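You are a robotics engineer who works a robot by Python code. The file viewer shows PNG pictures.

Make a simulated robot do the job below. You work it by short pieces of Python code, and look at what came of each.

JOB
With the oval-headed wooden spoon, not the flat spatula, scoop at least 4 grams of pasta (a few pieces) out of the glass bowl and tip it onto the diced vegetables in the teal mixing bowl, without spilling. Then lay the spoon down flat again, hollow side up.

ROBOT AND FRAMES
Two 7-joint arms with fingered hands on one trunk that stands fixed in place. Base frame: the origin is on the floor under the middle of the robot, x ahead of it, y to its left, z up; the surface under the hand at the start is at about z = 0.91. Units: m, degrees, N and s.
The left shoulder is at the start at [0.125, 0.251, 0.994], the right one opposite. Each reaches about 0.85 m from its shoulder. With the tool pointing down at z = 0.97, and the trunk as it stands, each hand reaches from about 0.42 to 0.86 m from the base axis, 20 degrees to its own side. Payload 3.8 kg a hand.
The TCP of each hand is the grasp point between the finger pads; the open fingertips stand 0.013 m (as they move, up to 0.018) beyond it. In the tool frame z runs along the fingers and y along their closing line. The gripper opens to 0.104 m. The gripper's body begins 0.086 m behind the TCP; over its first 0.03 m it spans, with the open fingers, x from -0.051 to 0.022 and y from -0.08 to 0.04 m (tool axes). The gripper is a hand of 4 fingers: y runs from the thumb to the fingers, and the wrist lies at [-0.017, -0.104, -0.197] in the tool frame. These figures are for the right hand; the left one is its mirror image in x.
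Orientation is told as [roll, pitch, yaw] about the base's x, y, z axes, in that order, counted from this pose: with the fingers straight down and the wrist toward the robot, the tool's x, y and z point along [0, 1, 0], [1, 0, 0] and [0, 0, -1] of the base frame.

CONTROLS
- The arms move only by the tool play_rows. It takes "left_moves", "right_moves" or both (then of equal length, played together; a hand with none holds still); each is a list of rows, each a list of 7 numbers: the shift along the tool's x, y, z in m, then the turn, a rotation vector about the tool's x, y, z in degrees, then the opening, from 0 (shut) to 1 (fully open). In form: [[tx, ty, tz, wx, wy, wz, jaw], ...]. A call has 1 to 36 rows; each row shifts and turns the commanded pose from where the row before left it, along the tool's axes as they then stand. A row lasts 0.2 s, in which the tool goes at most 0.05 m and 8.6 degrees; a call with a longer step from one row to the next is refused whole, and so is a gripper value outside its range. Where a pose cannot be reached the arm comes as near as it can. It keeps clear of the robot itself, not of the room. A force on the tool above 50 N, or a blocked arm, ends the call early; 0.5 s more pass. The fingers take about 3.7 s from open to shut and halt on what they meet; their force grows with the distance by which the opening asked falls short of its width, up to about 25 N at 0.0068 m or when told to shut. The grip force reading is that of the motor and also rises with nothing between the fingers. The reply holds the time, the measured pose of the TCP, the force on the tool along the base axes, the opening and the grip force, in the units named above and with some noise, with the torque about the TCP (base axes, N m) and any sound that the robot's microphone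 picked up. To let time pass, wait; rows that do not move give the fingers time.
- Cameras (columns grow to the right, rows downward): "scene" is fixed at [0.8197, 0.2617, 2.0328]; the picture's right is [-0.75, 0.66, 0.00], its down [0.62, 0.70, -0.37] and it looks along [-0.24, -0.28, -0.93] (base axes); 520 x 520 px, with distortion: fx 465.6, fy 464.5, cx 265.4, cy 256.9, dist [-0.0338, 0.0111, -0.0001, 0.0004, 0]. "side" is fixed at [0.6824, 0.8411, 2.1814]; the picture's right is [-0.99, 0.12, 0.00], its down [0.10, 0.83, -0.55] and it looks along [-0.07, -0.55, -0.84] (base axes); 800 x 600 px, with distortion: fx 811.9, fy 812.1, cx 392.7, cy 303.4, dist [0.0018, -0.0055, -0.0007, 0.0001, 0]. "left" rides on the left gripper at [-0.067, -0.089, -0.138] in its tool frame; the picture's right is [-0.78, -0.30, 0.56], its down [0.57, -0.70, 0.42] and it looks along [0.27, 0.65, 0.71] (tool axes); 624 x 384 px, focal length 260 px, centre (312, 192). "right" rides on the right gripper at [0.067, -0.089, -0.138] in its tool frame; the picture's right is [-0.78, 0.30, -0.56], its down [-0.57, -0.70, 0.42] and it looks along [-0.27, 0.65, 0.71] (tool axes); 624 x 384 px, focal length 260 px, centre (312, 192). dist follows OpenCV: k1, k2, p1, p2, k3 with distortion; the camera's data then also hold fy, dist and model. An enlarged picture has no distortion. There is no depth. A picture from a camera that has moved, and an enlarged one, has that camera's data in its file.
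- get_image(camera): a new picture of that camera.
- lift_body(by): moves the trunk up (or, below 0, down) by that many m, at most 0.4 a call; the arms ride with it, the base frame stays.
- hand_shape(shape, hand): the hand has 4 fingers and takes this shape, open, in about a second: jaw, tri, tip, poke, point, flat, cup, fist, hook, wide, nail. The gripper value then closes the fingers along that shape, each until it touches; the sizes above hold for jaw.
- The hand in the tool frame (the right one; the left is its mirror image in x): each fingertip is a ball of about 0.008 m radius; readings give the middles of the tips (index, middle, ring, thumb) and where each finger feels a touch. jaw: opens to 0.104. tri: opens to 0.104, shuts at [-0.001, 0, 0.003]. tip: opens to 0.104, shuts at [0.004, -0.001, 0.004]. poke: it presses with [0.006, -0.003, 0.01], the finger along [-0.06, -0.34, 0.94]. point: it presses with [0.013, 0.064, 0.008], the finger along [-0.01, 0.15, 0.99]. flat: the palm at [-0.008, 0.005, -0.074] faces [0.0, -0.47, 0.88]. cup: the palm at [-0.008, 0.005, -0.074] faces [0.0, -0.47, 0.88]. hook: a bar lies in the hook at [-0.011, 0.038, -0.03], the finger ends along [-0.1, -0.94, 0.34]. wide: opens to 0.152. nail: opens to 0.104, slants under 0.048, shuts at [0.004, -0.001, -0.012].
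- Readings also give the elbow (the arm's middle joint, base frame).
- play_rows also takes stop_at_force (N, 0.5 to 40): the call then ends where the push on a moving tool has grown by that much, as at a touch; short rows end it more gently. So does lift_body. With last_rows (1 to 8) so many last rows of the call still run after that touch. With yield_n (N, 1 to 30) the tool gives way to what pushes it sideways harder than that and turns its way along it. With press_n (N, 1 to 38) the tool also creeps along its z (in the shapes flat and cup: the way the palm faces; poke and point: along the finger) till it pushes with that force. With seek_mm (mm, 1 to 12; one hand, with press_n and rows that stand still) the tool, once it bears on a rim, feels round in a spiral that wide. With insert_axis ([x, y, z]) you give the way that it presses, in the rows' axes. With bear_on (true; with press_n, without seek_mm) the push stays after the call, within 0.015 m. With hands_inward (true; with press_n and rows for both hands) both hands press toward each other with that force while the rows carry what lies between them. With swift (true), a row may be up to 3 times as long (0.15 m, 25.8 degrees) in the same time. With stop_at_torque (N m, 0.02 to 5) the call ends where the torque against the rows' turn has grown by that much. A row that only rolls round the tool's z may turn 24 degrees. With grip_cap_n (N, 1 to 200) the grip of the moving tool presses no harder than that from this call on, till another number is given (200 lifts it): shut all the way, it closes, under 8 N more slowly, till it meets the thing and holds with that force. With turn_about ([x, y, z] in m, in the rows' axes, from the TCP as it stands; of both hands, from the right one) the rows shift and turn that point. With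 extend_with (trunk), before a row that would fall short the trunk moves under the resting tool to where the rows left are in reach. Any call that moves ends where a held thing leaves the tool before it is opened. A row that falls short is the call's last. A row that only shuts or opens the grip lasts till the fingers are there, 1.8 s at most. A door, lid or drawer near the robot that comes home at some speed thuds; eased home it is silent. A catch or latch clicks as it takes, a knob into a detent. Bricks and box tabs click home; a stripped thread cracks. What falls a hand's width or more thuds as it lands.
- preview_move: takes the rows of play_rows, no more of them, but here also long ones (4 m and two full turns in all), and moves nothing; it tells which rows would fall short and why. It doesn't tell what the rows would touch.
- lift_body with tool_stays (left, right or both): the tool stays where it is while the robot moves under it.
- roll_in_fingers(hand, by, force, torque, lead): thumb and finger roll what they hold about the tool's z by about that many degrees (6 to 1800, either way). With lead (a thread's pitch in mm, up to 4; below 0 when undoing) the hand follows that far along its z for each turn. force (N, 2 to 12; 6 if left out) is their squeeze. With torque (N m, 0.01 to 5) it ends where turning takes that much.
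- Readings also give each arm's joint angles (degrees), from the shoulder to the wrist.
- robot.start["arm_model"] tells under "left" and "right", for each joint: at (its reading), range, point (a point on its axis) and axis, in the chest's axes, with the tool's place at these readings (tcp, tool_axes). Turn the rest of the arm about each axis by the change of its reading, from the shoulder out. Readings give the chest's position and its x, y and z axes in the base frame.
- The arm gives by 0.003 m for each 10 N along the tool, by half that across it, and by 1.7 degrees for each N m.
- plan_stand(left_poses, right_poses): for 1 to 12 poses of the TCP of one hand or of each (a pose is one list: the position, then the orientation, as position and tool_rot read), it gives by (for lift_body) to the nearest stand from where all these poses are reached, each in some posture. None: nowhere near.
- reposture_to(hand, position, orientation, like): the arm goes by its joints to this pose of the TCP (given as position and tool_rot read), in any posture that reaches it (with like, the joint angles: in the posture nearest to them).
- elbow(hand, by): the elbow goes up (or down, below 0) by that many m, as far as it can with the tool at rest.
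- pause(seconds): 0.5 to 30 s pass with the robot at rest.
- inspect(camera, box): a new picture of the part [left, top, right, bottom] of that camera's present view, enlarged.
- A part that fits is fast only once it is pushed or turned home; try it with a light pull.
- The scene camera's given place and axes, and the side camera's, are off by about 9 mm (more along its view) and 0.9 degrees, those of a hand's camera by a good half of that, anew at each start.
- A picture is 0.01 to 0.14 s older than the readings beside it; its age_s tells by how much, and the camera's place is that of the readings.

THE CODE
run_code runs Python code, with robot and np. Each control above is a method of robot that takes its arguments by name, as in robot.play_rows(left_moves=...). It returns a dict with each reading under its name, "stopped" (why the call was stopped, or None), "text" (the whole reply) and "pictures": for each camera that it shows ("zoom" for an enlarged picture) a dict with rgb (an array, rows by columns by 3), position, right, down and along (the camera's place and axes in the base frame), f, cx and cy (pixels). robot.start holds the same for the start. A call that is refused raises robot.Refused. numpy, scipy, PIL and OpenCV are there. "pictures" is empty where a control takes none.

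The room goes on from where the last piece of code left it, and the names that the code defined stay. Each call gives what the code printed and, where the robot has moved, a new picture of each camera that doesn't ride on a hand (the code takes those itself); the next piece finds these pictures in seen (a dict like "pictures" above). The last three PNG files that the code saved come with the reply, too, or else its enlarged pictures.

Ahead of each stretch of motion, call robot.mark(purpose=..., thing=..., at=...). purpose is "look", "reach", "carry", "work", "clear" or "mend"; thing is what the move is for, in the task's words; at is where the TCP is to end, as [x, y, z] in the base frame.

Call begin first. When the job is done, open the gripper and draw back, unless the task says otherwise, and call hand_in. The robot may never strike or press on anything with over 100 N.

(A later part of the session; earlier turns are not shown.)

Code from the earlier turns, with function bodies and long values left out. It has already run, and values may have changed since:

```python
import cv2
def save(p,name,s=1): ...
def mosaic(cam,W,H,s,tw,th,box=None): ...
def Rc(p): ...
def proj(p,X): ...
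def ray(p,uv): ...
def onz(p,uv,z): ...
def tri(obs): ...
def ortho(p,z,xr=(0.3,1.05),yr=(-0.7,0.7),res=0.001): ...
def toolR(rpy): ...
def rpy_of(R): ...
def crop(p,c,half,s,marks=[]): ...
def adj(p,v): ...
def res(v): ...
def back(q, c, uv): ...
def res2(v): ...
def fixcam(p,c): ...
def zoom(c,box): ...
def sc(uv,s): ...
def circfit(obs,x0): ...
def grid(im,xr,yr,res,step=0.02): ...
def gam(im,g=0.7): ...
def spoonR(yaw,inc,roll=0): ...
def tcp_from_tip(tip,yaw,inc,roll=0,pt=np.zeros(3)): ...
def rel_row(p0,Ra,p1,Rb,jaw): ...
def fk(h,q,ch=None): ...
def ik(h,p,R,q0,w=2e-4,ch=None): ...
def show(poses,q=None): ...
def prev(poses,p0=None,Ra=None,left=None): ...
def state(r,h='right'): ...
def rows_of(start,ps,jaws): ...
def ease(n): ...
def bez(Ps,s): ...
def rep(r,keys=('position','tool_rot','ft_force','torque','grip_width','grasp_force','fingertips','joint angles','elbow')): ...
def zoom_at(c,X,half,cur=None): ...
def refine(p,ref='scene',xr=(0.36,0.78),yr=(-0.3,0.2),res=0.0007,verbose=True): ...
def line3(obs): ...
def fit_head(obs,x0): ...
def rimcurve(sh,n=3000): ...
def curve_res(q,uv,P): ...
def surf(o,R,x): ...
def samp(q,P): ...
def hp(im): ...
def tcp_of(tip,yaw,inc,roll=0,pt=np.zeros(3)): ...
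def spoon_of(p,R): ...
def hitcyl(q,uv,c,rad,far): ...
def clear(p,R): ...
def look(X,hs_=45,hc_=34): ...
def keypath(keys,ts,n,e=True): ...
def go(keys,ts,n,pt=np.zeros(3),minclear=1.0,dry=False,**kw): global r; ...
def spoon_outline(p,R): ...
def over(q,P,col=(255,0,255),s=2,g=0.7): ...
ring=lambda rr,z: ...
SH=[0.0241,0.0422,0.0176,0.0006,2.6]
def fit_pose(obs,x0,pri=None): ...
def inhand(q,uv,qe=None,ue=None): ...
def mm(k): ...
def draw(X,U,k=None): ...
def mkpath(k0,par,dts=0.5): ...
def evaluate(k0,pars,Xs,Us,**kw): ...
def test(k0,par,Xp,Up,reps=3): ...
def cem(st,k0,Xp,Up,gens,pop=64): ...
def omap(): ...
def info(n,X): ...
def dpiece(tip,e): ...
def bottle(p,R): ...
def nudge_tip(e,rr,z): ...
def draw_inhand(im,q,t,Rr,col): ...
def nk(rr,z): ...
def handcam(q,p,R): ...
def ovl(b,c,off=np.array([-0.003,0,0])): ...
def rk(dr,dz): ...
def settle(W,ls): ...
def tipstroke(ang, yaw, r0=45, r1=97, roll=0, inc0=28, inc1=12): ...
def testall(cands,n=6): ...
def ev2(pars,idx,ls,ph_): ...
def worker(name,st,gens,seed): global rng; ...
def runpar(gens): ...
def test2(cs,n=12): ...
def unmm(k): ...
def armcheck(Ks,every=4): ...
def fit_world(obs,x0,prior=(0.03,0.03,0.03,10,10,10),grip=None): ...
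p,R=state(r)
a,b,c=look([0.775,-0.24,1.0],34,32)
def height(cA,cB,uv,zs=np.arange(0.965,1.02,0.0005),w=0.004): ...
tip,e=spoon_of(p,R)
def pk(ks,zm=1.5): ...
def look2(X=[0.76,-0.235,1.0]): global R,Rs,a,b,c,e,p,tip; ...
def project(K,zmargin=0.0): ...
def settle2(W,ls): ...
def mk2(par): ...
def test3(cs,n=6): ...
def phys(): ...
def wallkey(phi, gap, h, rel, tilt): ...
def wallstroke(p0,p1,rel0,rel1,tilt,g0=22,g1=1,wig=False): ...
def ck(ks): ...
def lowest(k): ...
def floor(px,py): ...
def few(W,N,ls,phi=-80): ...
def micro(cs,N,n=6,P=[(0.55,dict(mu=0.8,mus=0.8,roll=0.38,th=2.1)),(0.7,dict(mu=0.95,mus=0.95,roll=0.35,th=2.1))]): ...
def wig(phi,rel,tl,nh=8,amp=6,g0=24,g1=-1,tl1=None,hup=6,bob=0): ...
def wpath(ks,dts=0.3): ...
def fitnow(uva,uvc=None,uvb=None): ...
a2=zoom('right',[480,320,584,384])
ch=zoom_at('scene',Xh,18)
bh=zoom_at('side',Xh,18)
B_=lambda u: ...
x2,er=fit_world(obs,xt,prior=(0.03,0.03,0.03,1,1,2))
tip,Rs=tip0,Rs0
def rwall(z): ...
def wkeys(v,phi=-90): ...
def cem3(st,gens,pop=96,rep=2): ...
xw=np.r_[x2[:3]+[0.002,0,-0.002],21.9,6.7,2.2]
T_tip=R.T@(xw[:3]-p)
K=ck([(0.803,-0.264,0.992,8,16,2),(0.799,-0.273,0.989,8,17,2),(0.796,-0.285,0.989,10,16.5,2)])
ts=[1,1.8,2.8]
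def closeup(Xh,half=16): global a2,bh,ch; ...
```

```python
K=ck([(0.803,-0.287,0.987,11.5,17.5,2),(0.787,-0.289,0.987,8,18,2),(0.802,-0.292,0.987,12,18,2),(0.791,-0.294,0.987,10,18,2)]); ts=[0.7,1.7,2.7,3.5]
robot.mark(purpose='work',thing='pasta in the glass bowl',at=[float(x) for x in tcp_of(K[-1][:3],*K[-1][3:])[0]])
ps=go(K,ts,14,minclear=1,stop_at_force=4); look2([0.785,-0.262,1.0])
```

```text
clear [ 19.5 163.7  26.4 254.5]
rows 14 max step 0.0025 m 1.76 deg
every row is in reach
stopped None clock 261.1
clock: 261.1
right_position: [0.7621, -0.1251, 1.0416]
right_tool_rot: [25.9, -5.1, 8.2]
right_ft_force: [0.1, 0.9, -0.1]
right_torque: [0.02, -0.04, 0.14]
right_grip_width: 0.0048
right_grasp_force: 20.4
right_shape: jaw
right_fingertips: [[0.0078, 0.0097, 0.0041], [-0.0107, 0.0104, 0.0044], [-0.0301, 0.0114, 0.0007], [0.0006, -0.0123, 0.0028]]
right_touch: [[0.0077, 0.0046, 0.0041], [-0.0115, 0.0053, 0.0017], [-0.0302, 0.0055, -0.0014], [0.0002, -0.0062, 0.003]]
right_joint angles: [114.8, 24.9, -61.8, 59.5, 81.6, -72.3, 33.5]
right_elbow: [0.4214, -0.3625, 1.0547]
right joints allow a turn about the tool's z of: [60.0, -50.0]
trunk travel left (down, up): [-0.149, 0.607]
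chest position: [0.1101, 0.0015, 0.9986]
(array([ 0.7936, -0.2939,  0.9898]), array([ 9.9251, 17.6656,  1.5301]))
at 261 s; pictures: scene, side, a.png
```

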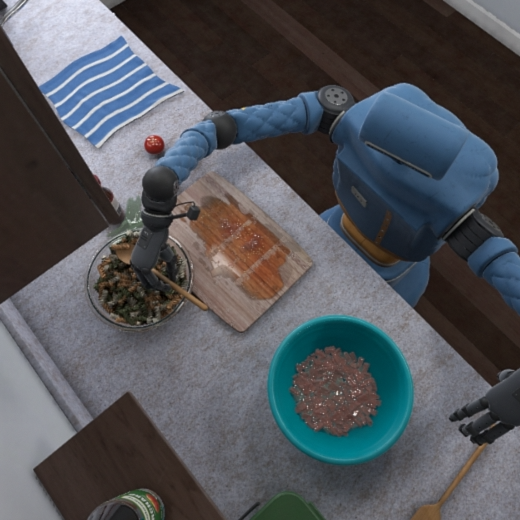

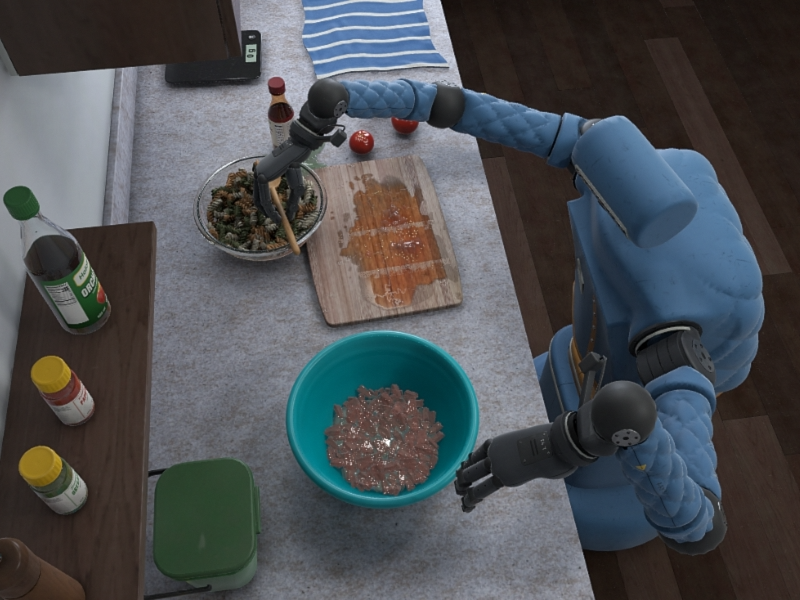

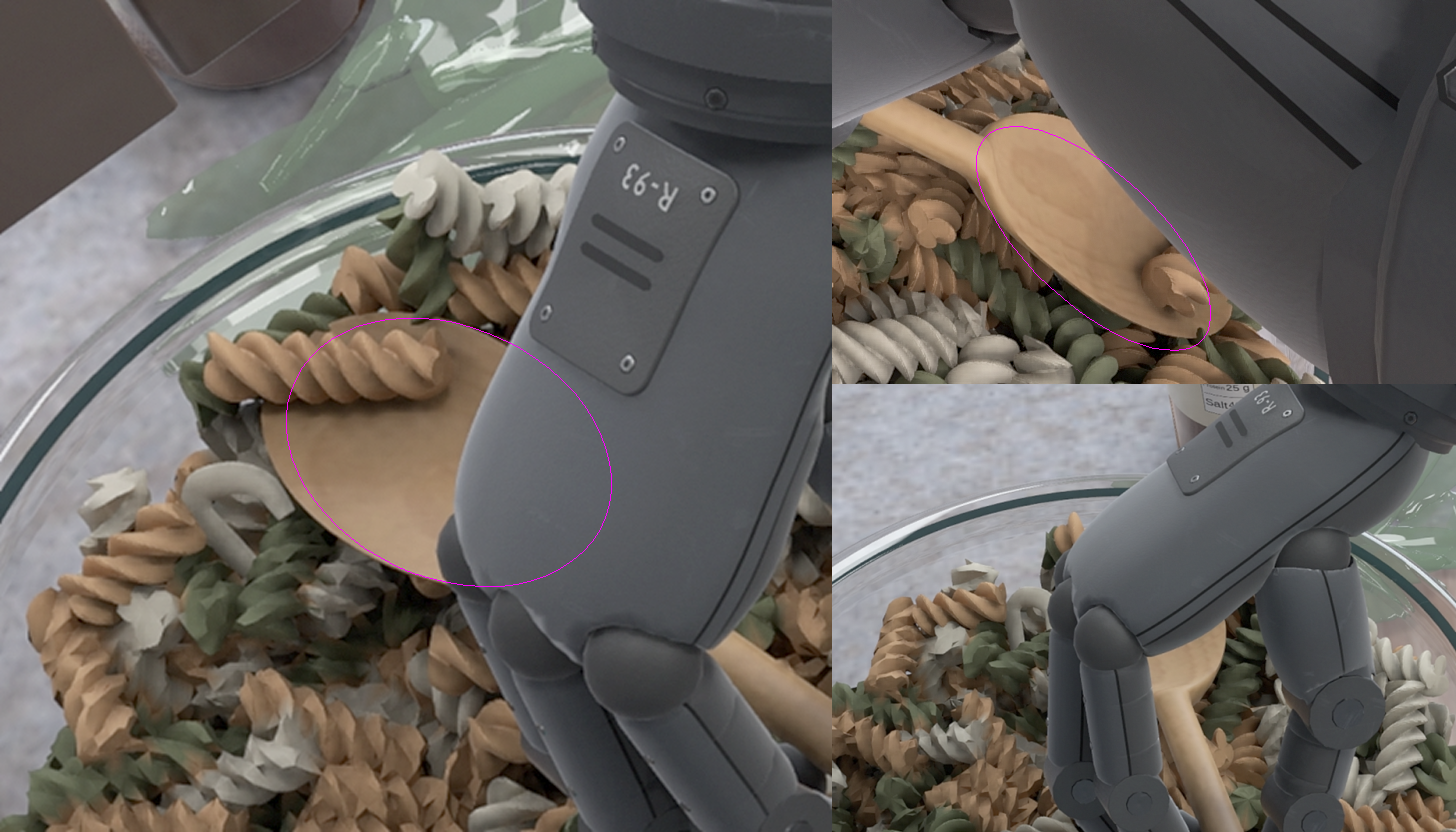

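```python
import inspect as _i
look2([0.78,-0.255,1.0]); closeup([0.79,-0.285,1.0]); print(tip,e)
```

```text
[ 0.7936 -0.2939  0.9898] [ 9.9251 17.6656  1.5301]
at 265 s; pictures: a.png, c.png
```

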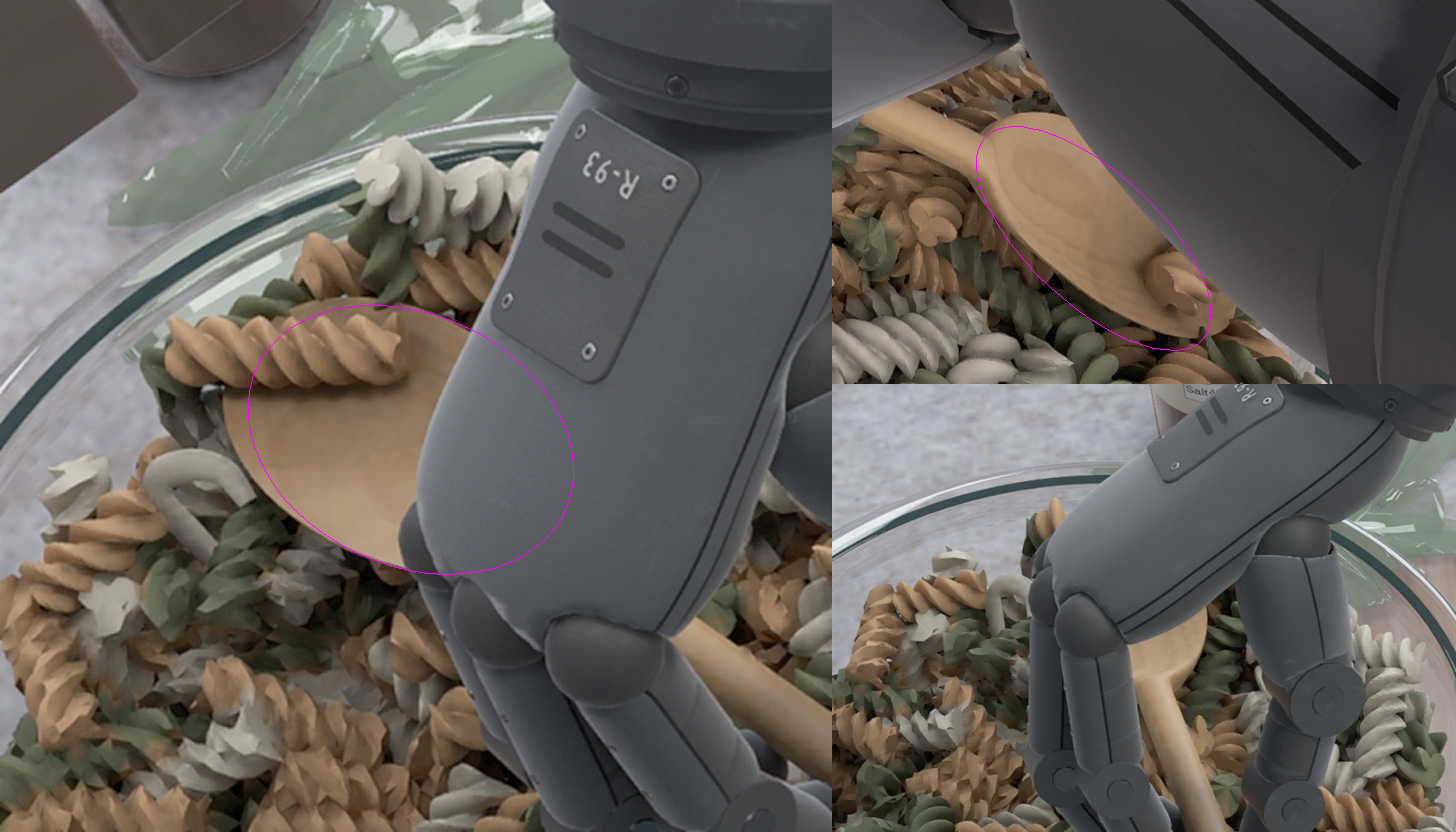

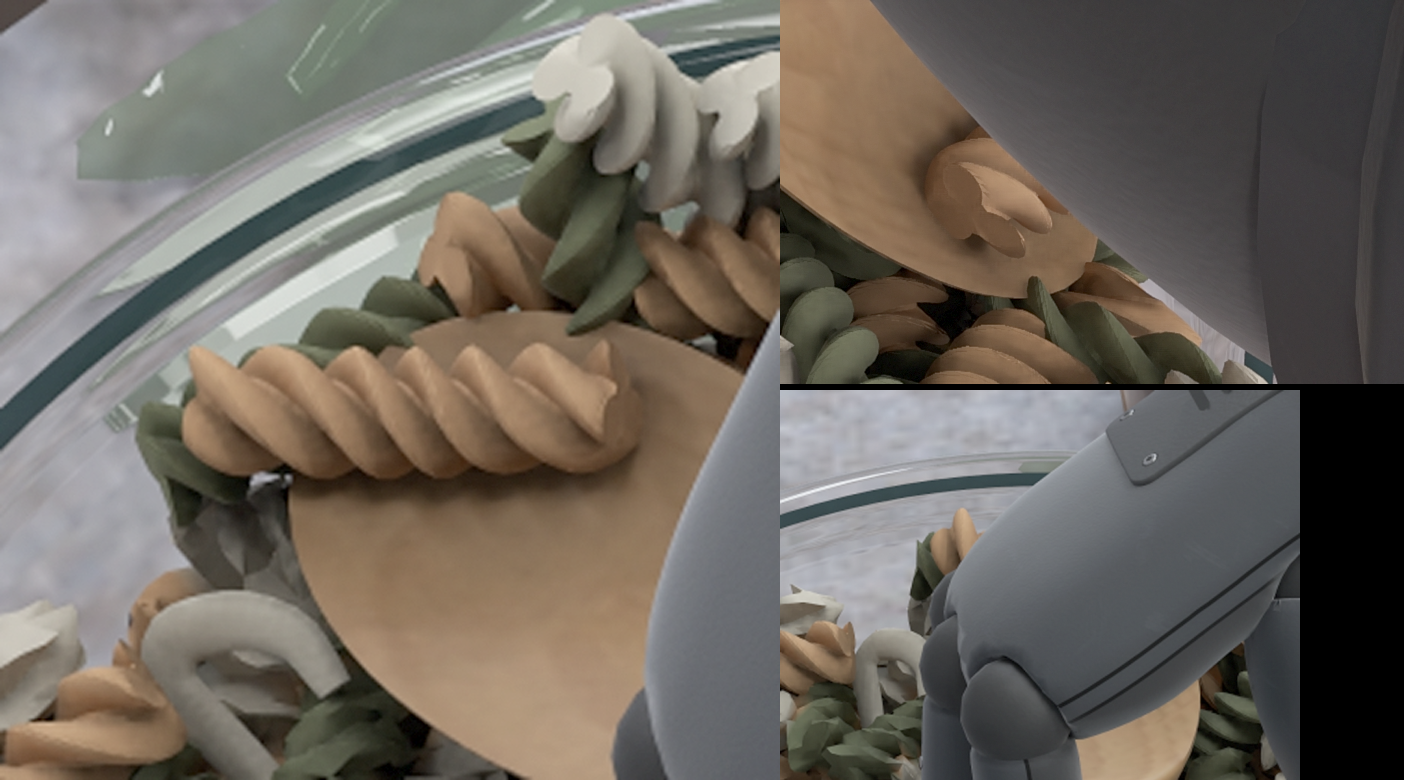

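```python
keys=[(0.797,-0.2935,0.9985,10,16,1.5),(0.795,-0.288,1.008,12,10,1.5),(0.783,-0.268,1.024,15,2,1),(0.742,-0.212,1.026,20,2,1)]
pe,_=tcp_of(keys[-1][:3],*keys[-1][3:]); robot.mark(purpose='work',thing='pasta in the glass bowl',at=[float(v) for v in pe])
ps=go(keys,[0.2,0.4,0.65,1.0],20)
look2([0.76,-0.24,1.0]); print(tip,e)
```

```text
clear [ 10.   63.3   2.5 157.9]
rows 20 max step 0.0112 m 2.71 deg
every row is in reach
stopped None clock 270.0
clock: 270.0
right_position: [0.6788, -0.0456, 1.0301]
right_tool_rot: [10.3, -5.2, 19.5]
right_ft_force: [-0.5, 0.4, -1.3]
right_torque: [0.07, 0.02, 0.0]
right_grip_width: 0.0052
right_grasp_force: 20.4
right_shape: jaw
right_fingertips: [[0.0078, 0.0097, 0.0041], [-0.0107, 0.0104, 0.0044], [-0.0293, 0.01, -0.0004], [0.0006, -0.0123, 0.0028]]
right_touch: [[0.0084, 0.0054, 0.0043], [-0.0111, 0.0053, 0.0019], [-0.0306, 0.0035, -0.0007], [0.0001, -0.006, 0.0029]]
right_joint angles: [118.0, 22.4, -67.3, 79.3, 76.6, -79.5, 41.0]
right_elbow: [0.4233, -0.3473, 1.0675]
right joints allow a turn about the tool's z of: [90.0, -70.0]
trunk travel left (down, up): [-0.149, 0.607]
chest position: [0.11, 0.0016, 0.9986]
(array([ 0.7413, -0.2137,  1.0262]), array([19.7858,  2.1296,  1.3548]))
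[ 0.7413 -0.2137  1.0262] [19.7858  2.1296  1.3548]
at 270 s; pictures: scene, side, a.png
```

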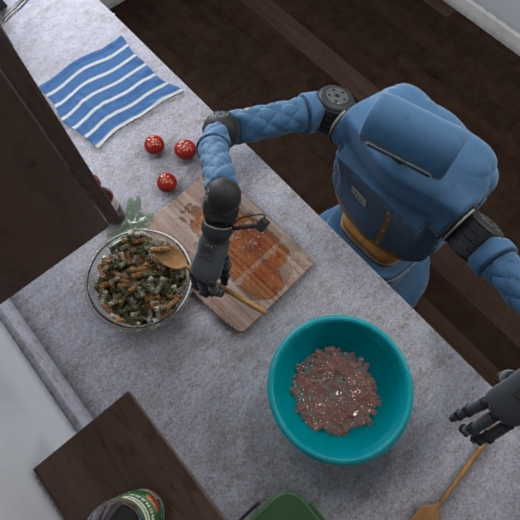

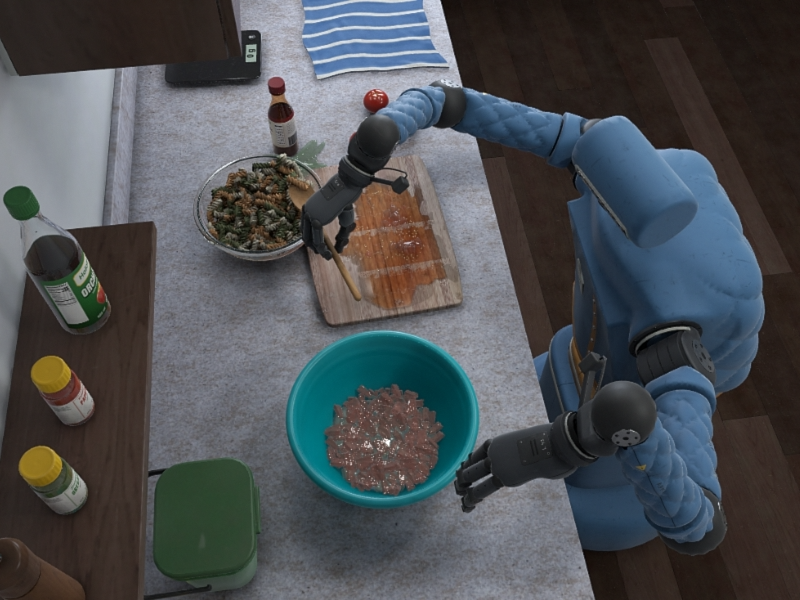

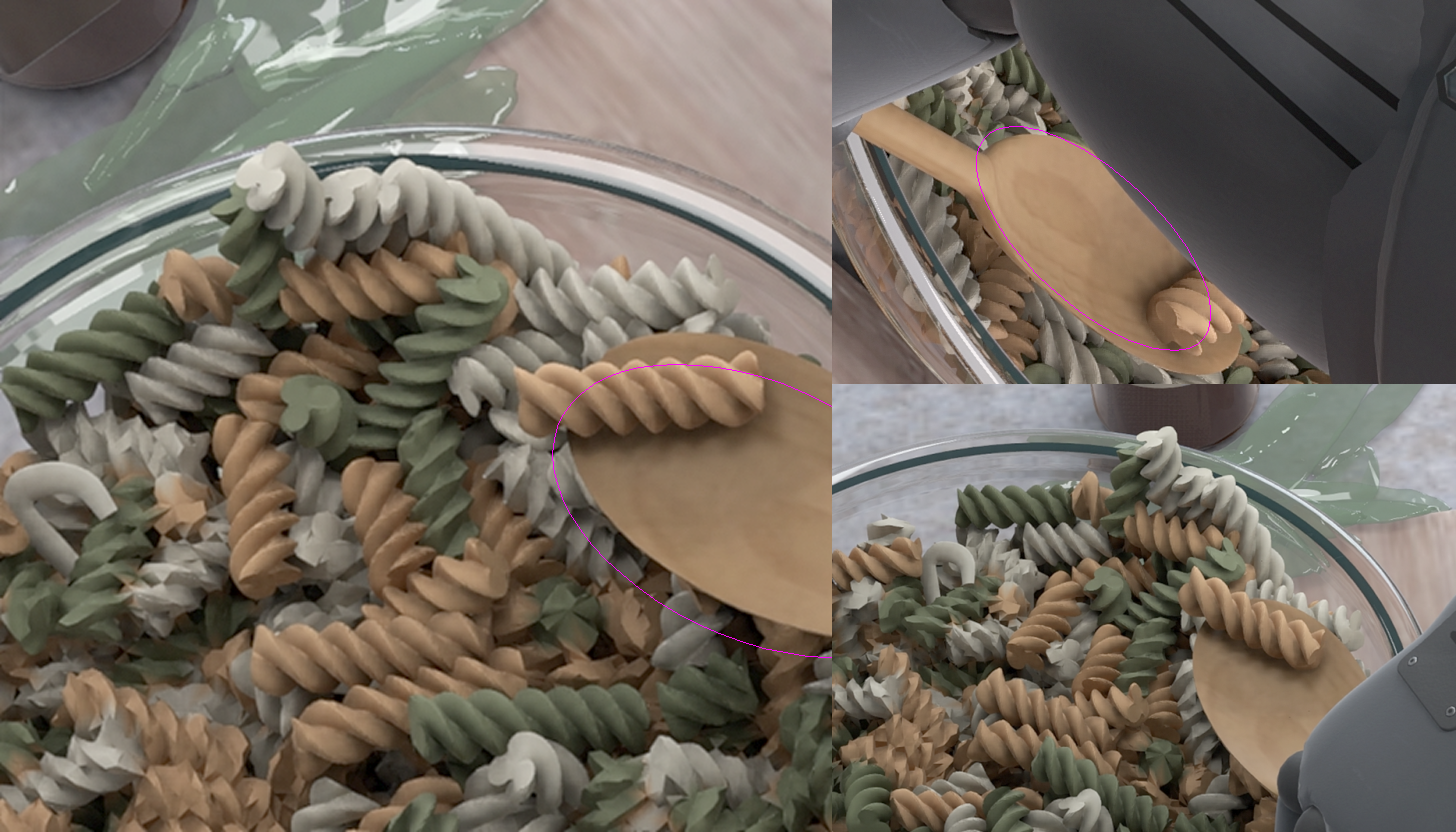

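```python
xr,yr=(0.70,0.84),(-0.32,-0.18); res=0.0002
cS=zoom_at('scene',[0.77,-0.25,1.0],36); bS=zoom_at('side',[0.77,-0.25,1.0],36)
def sweep(cA,cB,xr,yr,res=0.0004,zs=np.arange(0.970,1.040,0.0005),w=0.0022):
    sc_=[]
    for z in zs:
        A=ortho(cA,z,xr,yr,res)[0].astype(np.float32); B=ortho(cB,z,xr,yr,res)[0].astype(np.float32)
        s=w/res; g=lambda I: cv2.GaussianBlur(I,(0,0),s)
        A=np.log(A+8); B=np.log(B+8)
        mA,mB=g(A),g(B); n=(g(A*B)-mA*mB).sum(-1)/np.sqrt(((g(A*A)-mA*mA).sum(-1)+1e-3)*((g(B*B)-mB*mB).sum(-1)+1e-3))
        sc_.append(n)
    sc_=np.array(sc_); return zs[sc_.argmax(0)],sc_.max(0)
Z,Sx=sweep(cS,bS,xr,yr)
im=grid(gam(ortho(cS,1.0,xr,yr,0.000125)[0]),xr,yr,0.000125)
im2=im.copy()
for i in range(6,Z.shape[0],12):
    for j in range(6,Z.shape[1],12):
        if Sx[i,j]>0.8: cv2.putText(im2,'%d'%round((Z[i,j]-1)*1000),(int(j*3.2)-12,int(i*3.2)+5),0,0.45,(0,255,255) if Z[i,j]<1.002 else (255,0,0),1,cv2.LINE_AA)
save(im2,'a.png'); save(cv2.resize(gam(bS['rgb']),None,fx=1.5,fy=1.5,interpolation=cv2.INTER_CUBIC),'b.png')
```

```text
at 270 s; pictures: a.png, b.png
```

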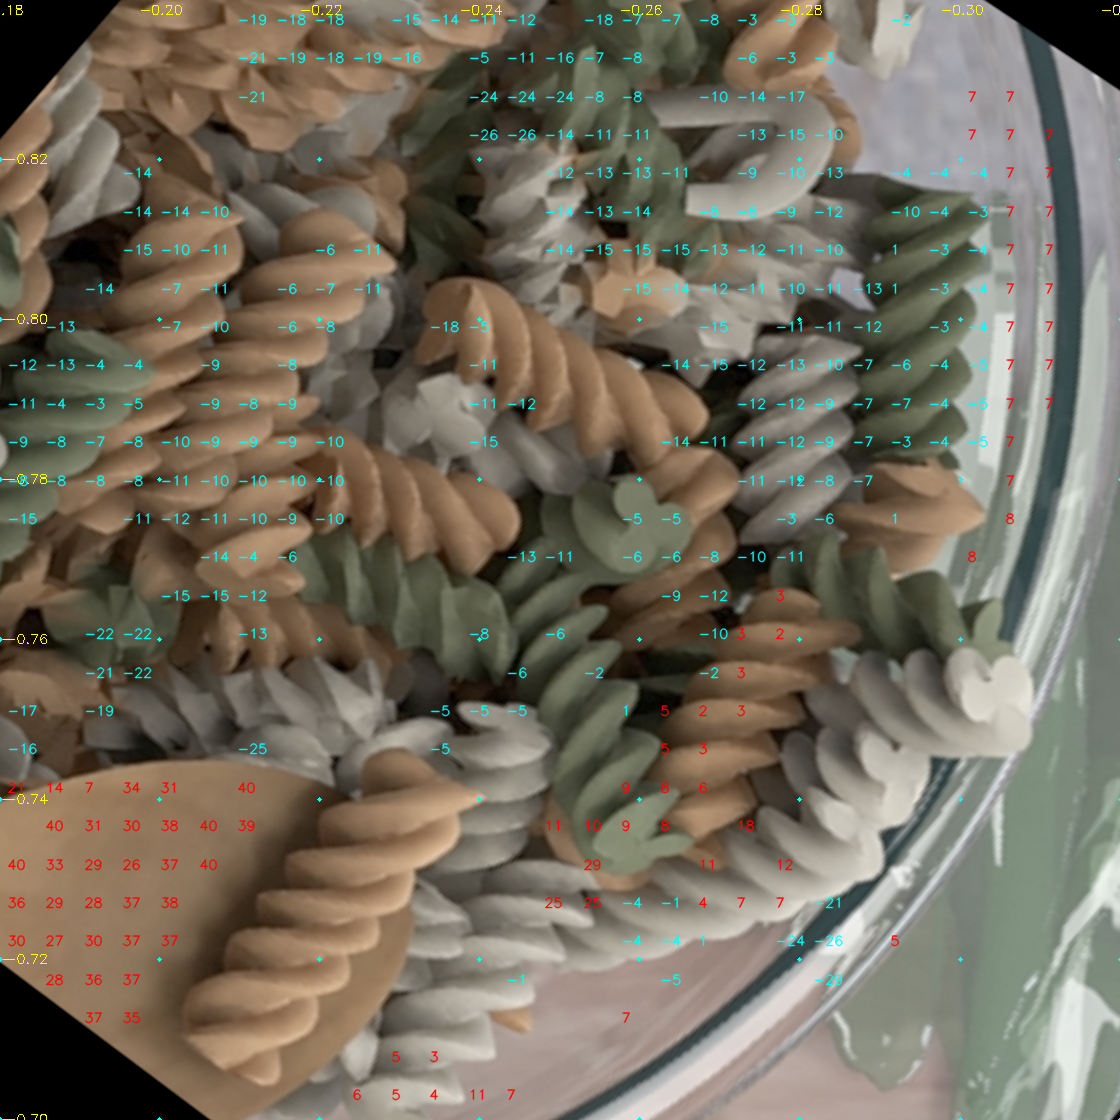

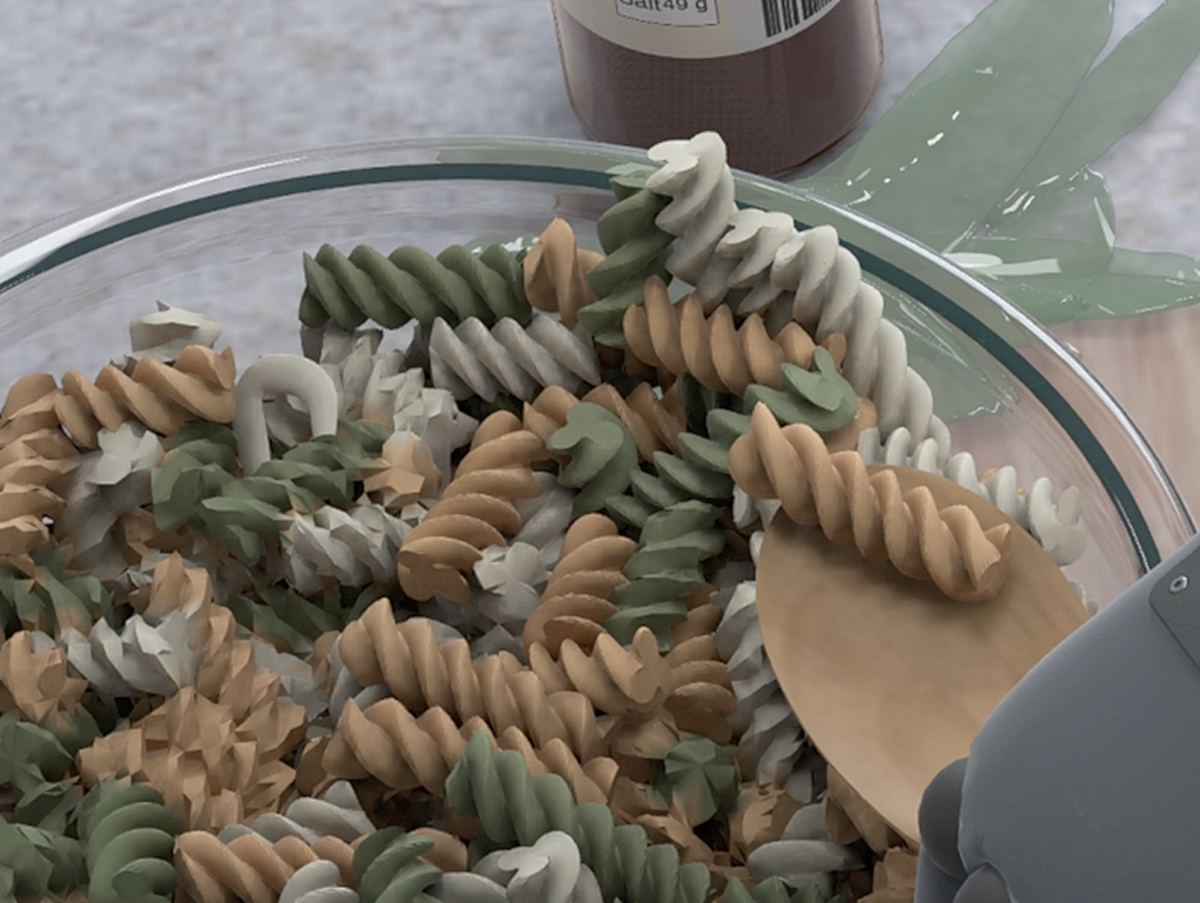

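```python
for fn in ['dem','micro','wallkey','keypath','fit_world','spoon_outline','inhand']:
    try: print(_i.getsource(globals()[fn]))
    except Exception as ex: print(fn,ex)
import os; print(os.cpu_count())
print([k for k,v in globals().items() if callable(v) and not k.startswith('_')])
```

```text
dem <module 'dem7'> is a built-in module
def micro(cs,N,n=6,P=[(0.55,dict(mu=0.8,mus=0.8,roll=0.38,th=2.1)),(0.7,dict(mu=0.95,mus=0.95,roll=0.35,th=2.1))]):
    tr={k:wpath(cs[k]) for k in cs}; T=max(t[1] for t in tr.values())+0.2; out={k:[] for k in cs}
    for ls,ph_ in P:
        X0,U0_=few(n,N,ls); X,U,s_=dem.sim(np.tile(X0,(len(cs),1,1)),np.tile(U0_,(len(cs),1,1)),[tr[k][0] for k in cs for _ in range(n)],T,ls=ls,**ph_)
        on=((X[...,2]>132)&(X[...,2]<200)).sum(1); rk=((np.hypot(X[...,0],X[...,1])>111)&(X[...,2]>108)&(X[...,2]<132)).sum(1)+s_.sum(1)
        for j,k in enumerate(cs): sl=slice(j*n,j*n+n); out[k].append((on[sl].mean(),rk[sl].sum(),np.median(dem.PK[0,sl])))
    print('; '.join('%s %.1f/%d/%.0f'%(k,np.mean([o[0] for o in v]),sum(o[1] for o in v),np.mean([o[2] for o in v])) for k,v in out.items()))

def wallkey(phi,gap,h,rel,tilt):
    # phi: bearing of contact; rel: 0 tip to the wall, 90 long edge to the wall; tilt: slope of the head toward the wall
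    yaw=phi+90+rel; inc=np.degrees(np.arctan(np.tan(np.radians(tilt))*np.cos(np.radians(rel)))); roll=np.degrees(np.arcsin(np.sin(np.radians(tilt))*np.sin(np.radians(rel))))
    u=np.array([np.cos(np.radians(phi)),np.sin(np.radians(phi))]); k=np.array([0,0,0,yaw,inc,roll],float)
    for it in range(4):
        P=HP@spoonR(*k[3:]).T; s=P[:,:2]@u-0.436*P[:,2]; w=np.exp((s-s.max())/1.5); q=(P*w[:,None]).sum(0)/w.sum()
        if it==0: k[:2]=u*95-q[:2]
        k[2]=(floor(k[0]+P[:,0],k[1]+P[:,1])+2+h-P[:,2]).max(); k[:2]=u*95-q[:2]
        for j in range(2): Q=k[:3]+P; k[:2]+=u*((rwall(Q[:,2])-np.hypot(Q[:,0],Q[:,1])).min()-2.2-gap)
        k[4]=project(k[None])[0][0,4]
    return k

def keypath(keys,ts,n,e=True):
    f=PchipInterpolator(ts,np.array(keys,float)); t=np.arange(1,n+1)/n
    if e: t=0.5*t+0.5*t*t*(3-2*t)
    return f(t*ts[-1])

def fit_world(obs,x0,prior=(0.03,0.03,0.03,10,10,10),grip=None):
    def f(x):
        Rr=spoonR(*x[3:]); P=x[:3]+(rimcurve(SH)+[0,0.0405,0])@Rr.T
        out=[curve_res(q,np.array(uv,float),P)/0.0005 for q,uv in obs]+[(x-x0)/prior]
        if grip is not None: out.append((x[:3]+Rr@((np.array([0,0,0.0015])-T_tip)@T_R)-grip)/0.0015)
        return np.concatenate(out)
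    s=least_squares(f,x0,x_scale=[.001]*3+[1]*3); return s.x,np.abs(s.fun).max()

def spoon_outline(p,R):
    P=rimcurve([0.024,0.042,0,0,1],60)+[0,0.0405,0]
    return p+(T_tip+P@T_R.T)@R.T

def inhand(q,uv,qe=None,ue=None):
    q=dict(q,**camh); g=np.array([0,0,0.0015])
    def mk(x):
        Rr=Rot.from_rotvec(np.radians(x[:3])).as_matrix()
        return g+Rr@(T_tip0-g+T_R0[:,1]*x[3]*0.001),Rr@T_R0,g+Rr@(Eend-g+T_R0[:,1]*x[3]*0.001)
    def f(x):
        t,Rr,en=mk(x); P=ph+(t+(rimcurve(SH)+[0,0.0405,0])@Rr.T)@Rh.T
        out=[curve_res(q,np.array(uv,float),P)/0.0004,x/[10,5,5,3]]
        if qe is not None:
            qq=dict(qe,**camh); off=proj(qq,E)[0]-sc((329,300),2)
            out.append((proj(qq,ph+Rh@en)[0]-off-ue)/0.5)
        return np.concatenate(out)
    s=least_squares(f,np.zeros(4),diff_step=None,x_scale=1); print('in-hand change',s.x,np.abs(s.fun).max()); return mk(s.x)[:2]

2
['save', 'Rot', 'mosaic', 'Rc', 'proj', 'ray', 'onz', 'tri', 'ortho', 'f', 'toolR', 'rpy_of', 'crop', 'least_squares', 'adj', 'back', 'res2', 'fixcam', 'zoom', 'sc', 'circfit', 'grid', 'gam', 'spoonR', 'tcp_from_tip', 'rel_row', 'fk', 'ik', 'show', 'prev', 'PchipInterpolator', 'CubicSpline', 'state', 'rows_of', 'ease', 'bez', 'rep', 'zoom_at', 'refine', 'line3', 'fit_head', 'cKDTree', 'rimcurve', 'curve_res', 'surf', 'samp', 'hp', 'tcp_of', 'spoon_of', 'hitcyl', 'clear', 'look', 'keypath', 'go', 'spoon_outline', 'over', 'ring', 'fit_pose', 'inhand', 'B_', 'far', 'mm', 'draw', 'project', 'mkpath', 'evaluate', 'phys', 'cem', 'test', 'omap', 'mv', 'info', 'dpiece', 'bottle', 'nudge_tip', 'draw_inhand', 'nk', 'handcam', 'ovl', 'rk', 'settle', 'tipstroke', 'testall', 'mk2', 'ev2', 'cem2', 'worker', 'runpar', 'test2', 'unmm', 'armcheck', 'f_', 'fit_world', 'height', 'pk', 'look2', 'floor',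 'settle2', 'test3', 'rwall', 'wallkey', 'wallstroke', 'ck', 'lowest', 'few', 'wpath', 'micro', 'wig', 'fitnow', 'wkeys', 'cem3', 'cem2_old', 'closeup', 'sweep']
at 270 s; pictures: none, as the robot has not moved
```

```python
cS=zoom_at('scene',[0.80,-0.195,1.0],52); bS=zoom_at('side',[0.80,-0.195,1.0],50)
xr,yr=(0.68,0.92),(-0.315,-0.075)
Z,Sx=sweep(cS,bS,xr,yr,res=0.0005,zs=np.arange(0.965,1.02,0.0005),w=0.0028)
im2=grid(gam(ortho(cS,0.99,xr,yr,0.0002)[0]),xr,yr,0.0002)
for i in range(7,Z.shape[0],15):
    for j in range(7,Z.shape[1],15):
        if Sx[i,j]>0.8: cv2.putText(im2,'%d'%round((Z[i,j]-1)*1000),(int(j*2.5)-12,int(i*2.5)+5),0,0.38,(0,255,255) if Z[i,j]<1.002 else (255,0,0),1,cv2.LINE_AA)
save(im2,'a.png'); save(cv2.resize(gam(bS['rgb']),None,fx=1.7,fy=1.7,interpolation=cv2.INTER_CUBIC),'b.png')
save(cv2.resize(gam(zoom('right',[340,226,596,384])['rgb']),None,fx=2,fy=2,interpolation=cv2.INTER_CUBIC),'c.png')
```

```text
at 270 s; pictures: a.png, b.png, c.png
```

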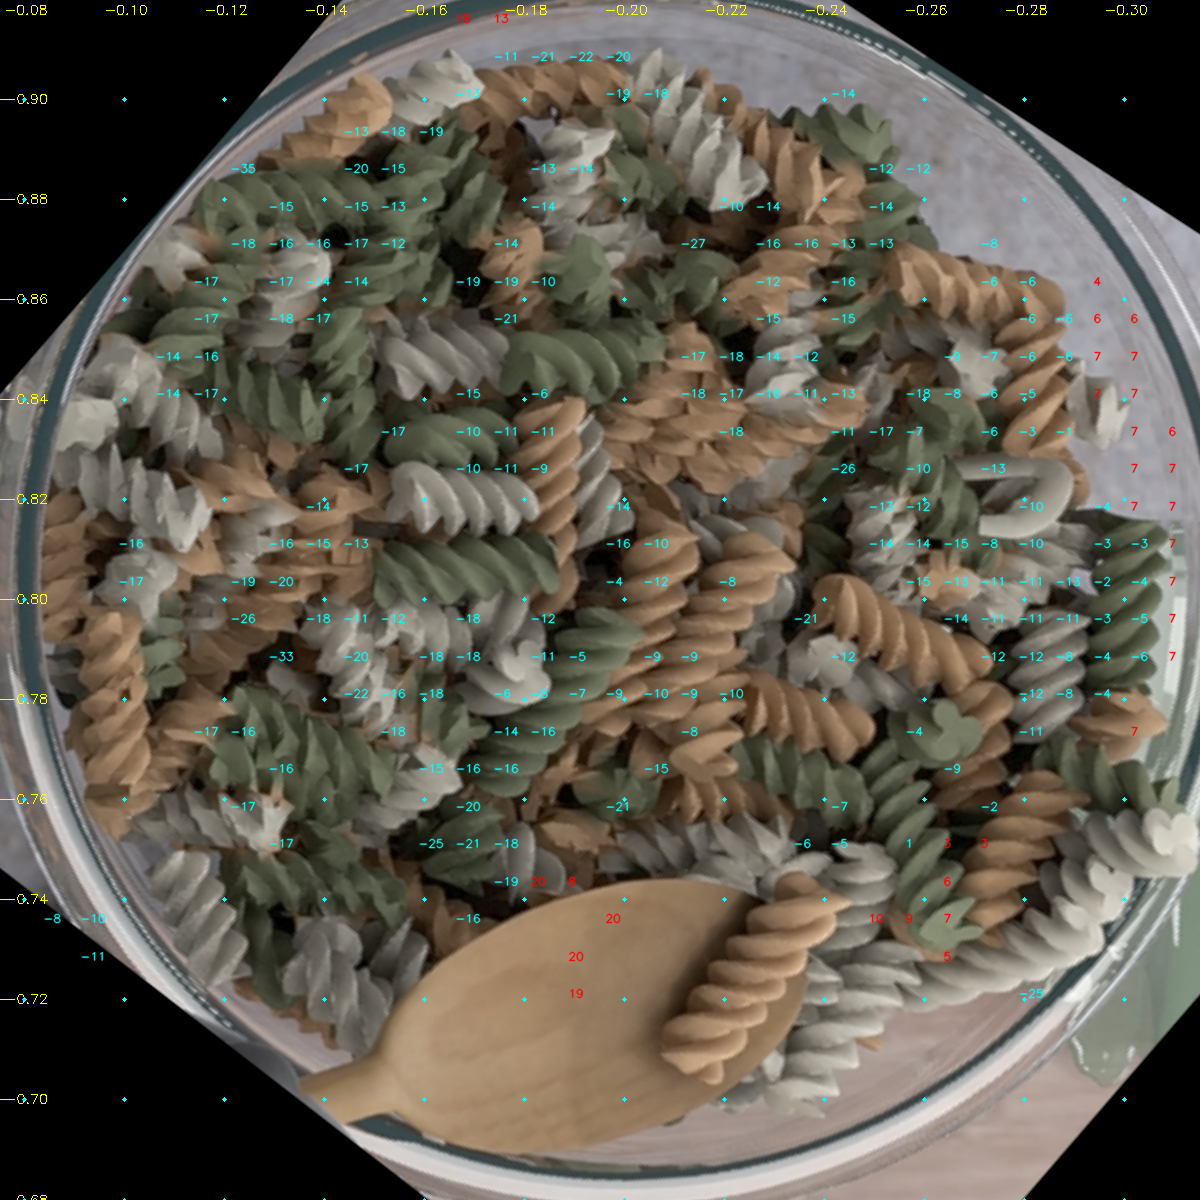

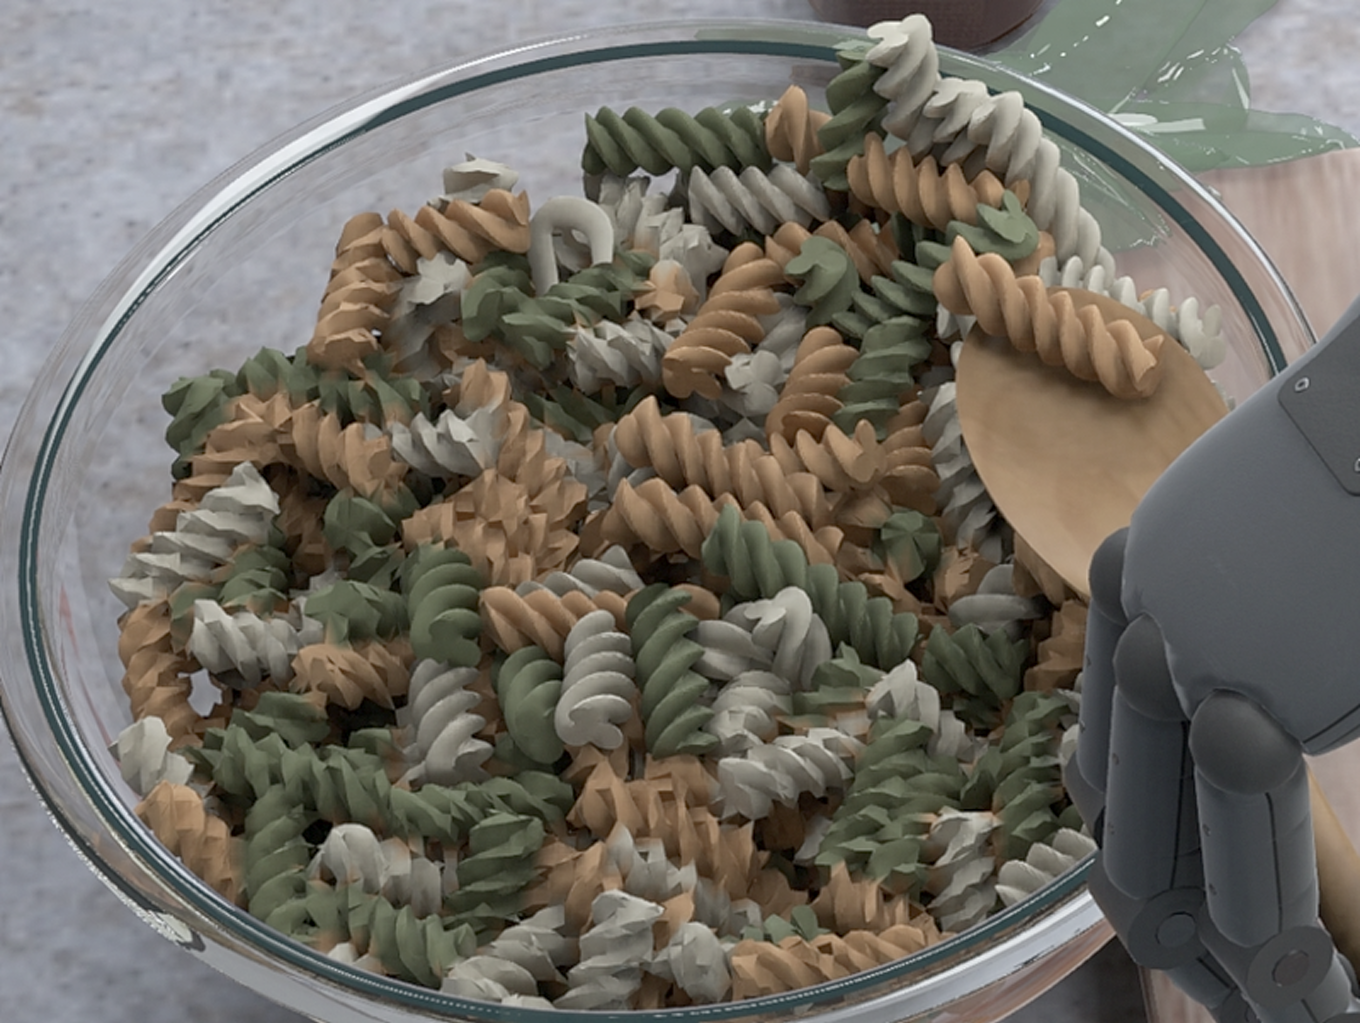

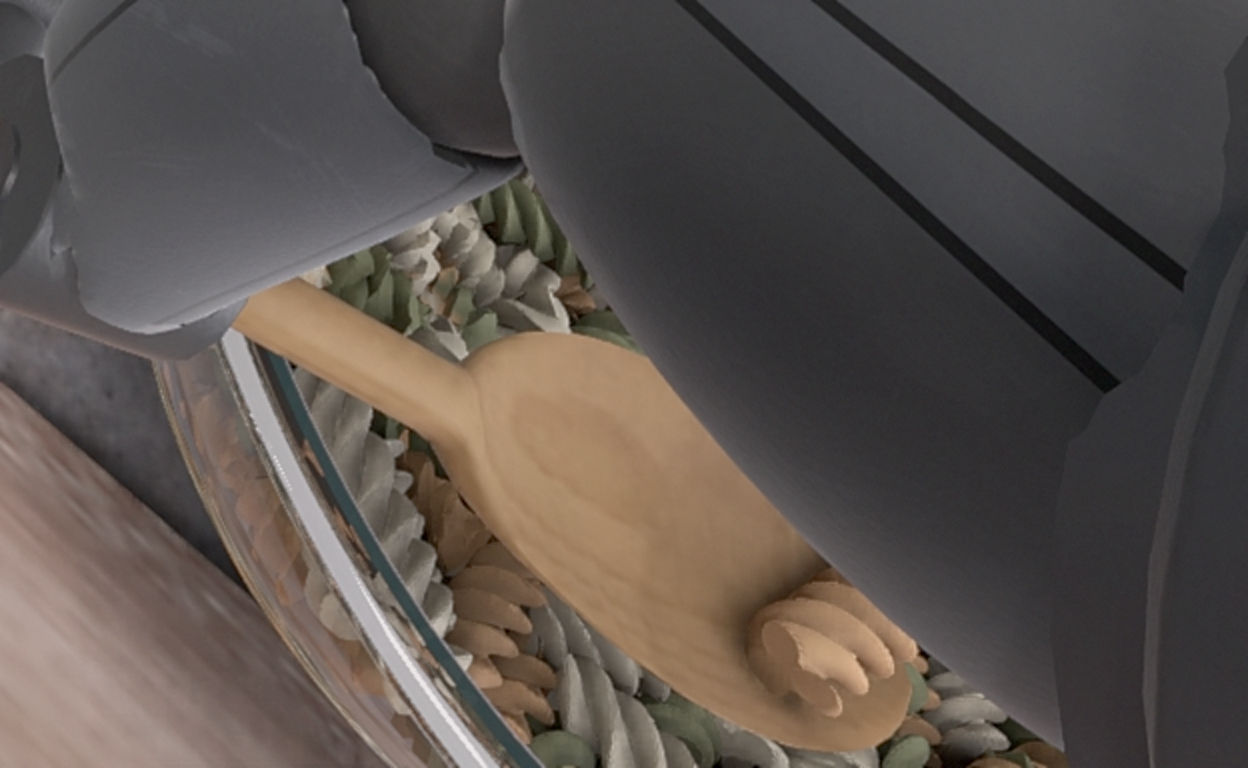

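```python
x_=fitnow([(1040,134),(1075,141),(990,228),(1020,268),(1060,305),(1110,340),(1160,365),(1205,373),(1240,355)],[(570,440),(600,515),(650,565),(720,605),(800,630),(650,335),(720,333),(800,350)],[(1196,650),(1210,710),(1245,760),(1330,625),(1360,665)])
print(tip,e)
keys=ck([(0.770,-0.170,1.018,12,16,2),(0.783,-0.152,0.998,9,27,2),(0.785,-0.160,0.984,9,29,2),(0.789,-0.185,0.981,9,28,2),(0.793,-0.215,0.981,9,27,2)])
ps=go(keys,[0.25,0.42,0.56,0.78,1.0],30,dry=True)
for k in keys: print(lowest(k))
```

```text
true [ 0.7331 -0.2152  1.034  17.7706 -2.0367  4.6873] 3.9 lowest [ 0.7113 -0.17    1.0207]
[ 0.7413 -0.2137  1.0262] [19.7858  2.1296  1.3548]
clear [  9.3  52.9  23.  138.8]
rows 30 max step 0.0098 m 3.21 deg
every row is in reach
NOT RUN
[ 0.7695 -0.1666  1.0114]
[ 0.7825 -0.1478  0.9921]
[ 0.7845 -0.1557  0.9783]
[ 0.7885 -0.1807  0.9752]
[ 0.7925 -0.2108  0.9751]
at 270 s; pictures: scene, side
```

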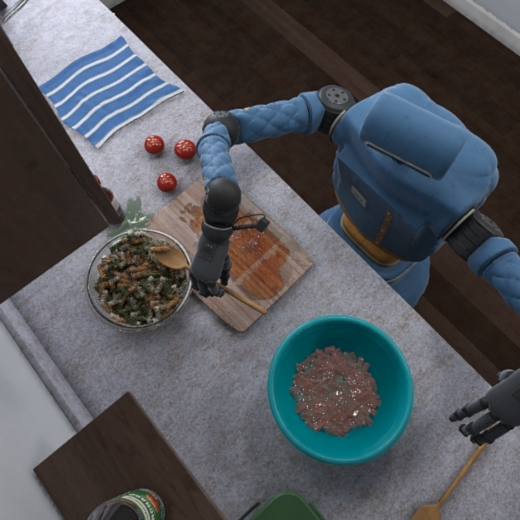

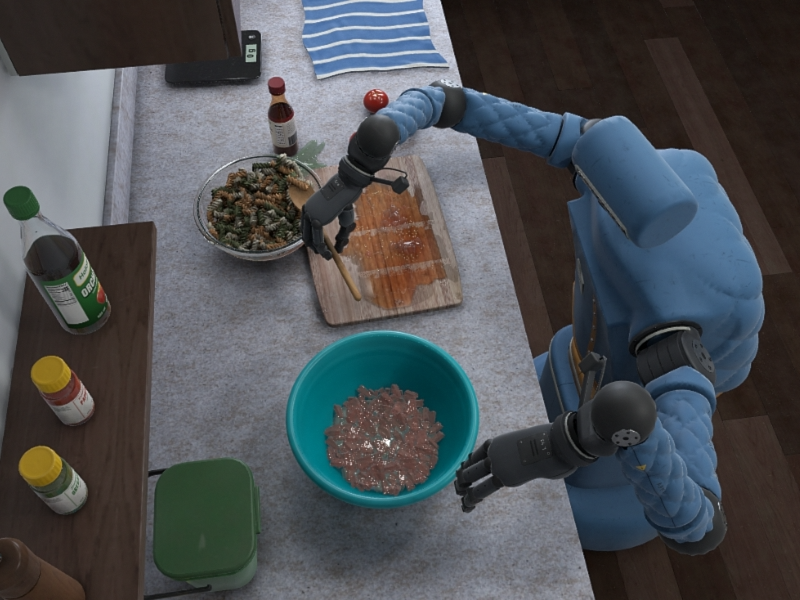

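```python
print(clear(p,R), SH)
def ovl2(x):
    P=x[:3]+(rimcurve(SH)+[0,0.0405,0])@spoonR(*x[3:]).T
    qh=handcam(a,p,R); qh['position']=qh['position']-[0.002,0,0]
    A=gam(a['rgb']).copy(); cv2.polylines(A,[np.round(proj(qh,P)).astype(np.int32)],True,(0,255,255),1)
    C=cv2.resize(gam(c['rgb']),None,fx=1.6,fy=1.6,interpolation=cv2.INTER_CUBIC); cv2.polylines(C,[np.round((proj(c,P)+0.5)*1.6).astype(np.int32)],True,(0,255,255),1)
    B=cv2.resize(gam(b['rgb']),(624,468),interpolation=cv2.INTER_AREA)[:448].copy(); cv2.polylines(B,[np.round((proj(b,P)+0.5)*0.78).astype(np.int32)],True,(0,255,255),1)
    save(np.hstack([C,np.vstack([A,B])]),'a.png')
look2([0.725,-0.18,1.03]); ovl2(x_)
```

```text
[ 10.5  64.7  28.3 159.5] [0.0241, 0.0422, 0.0176, 0.0006, 2.6]
at 270 s; pictures: a.png
```

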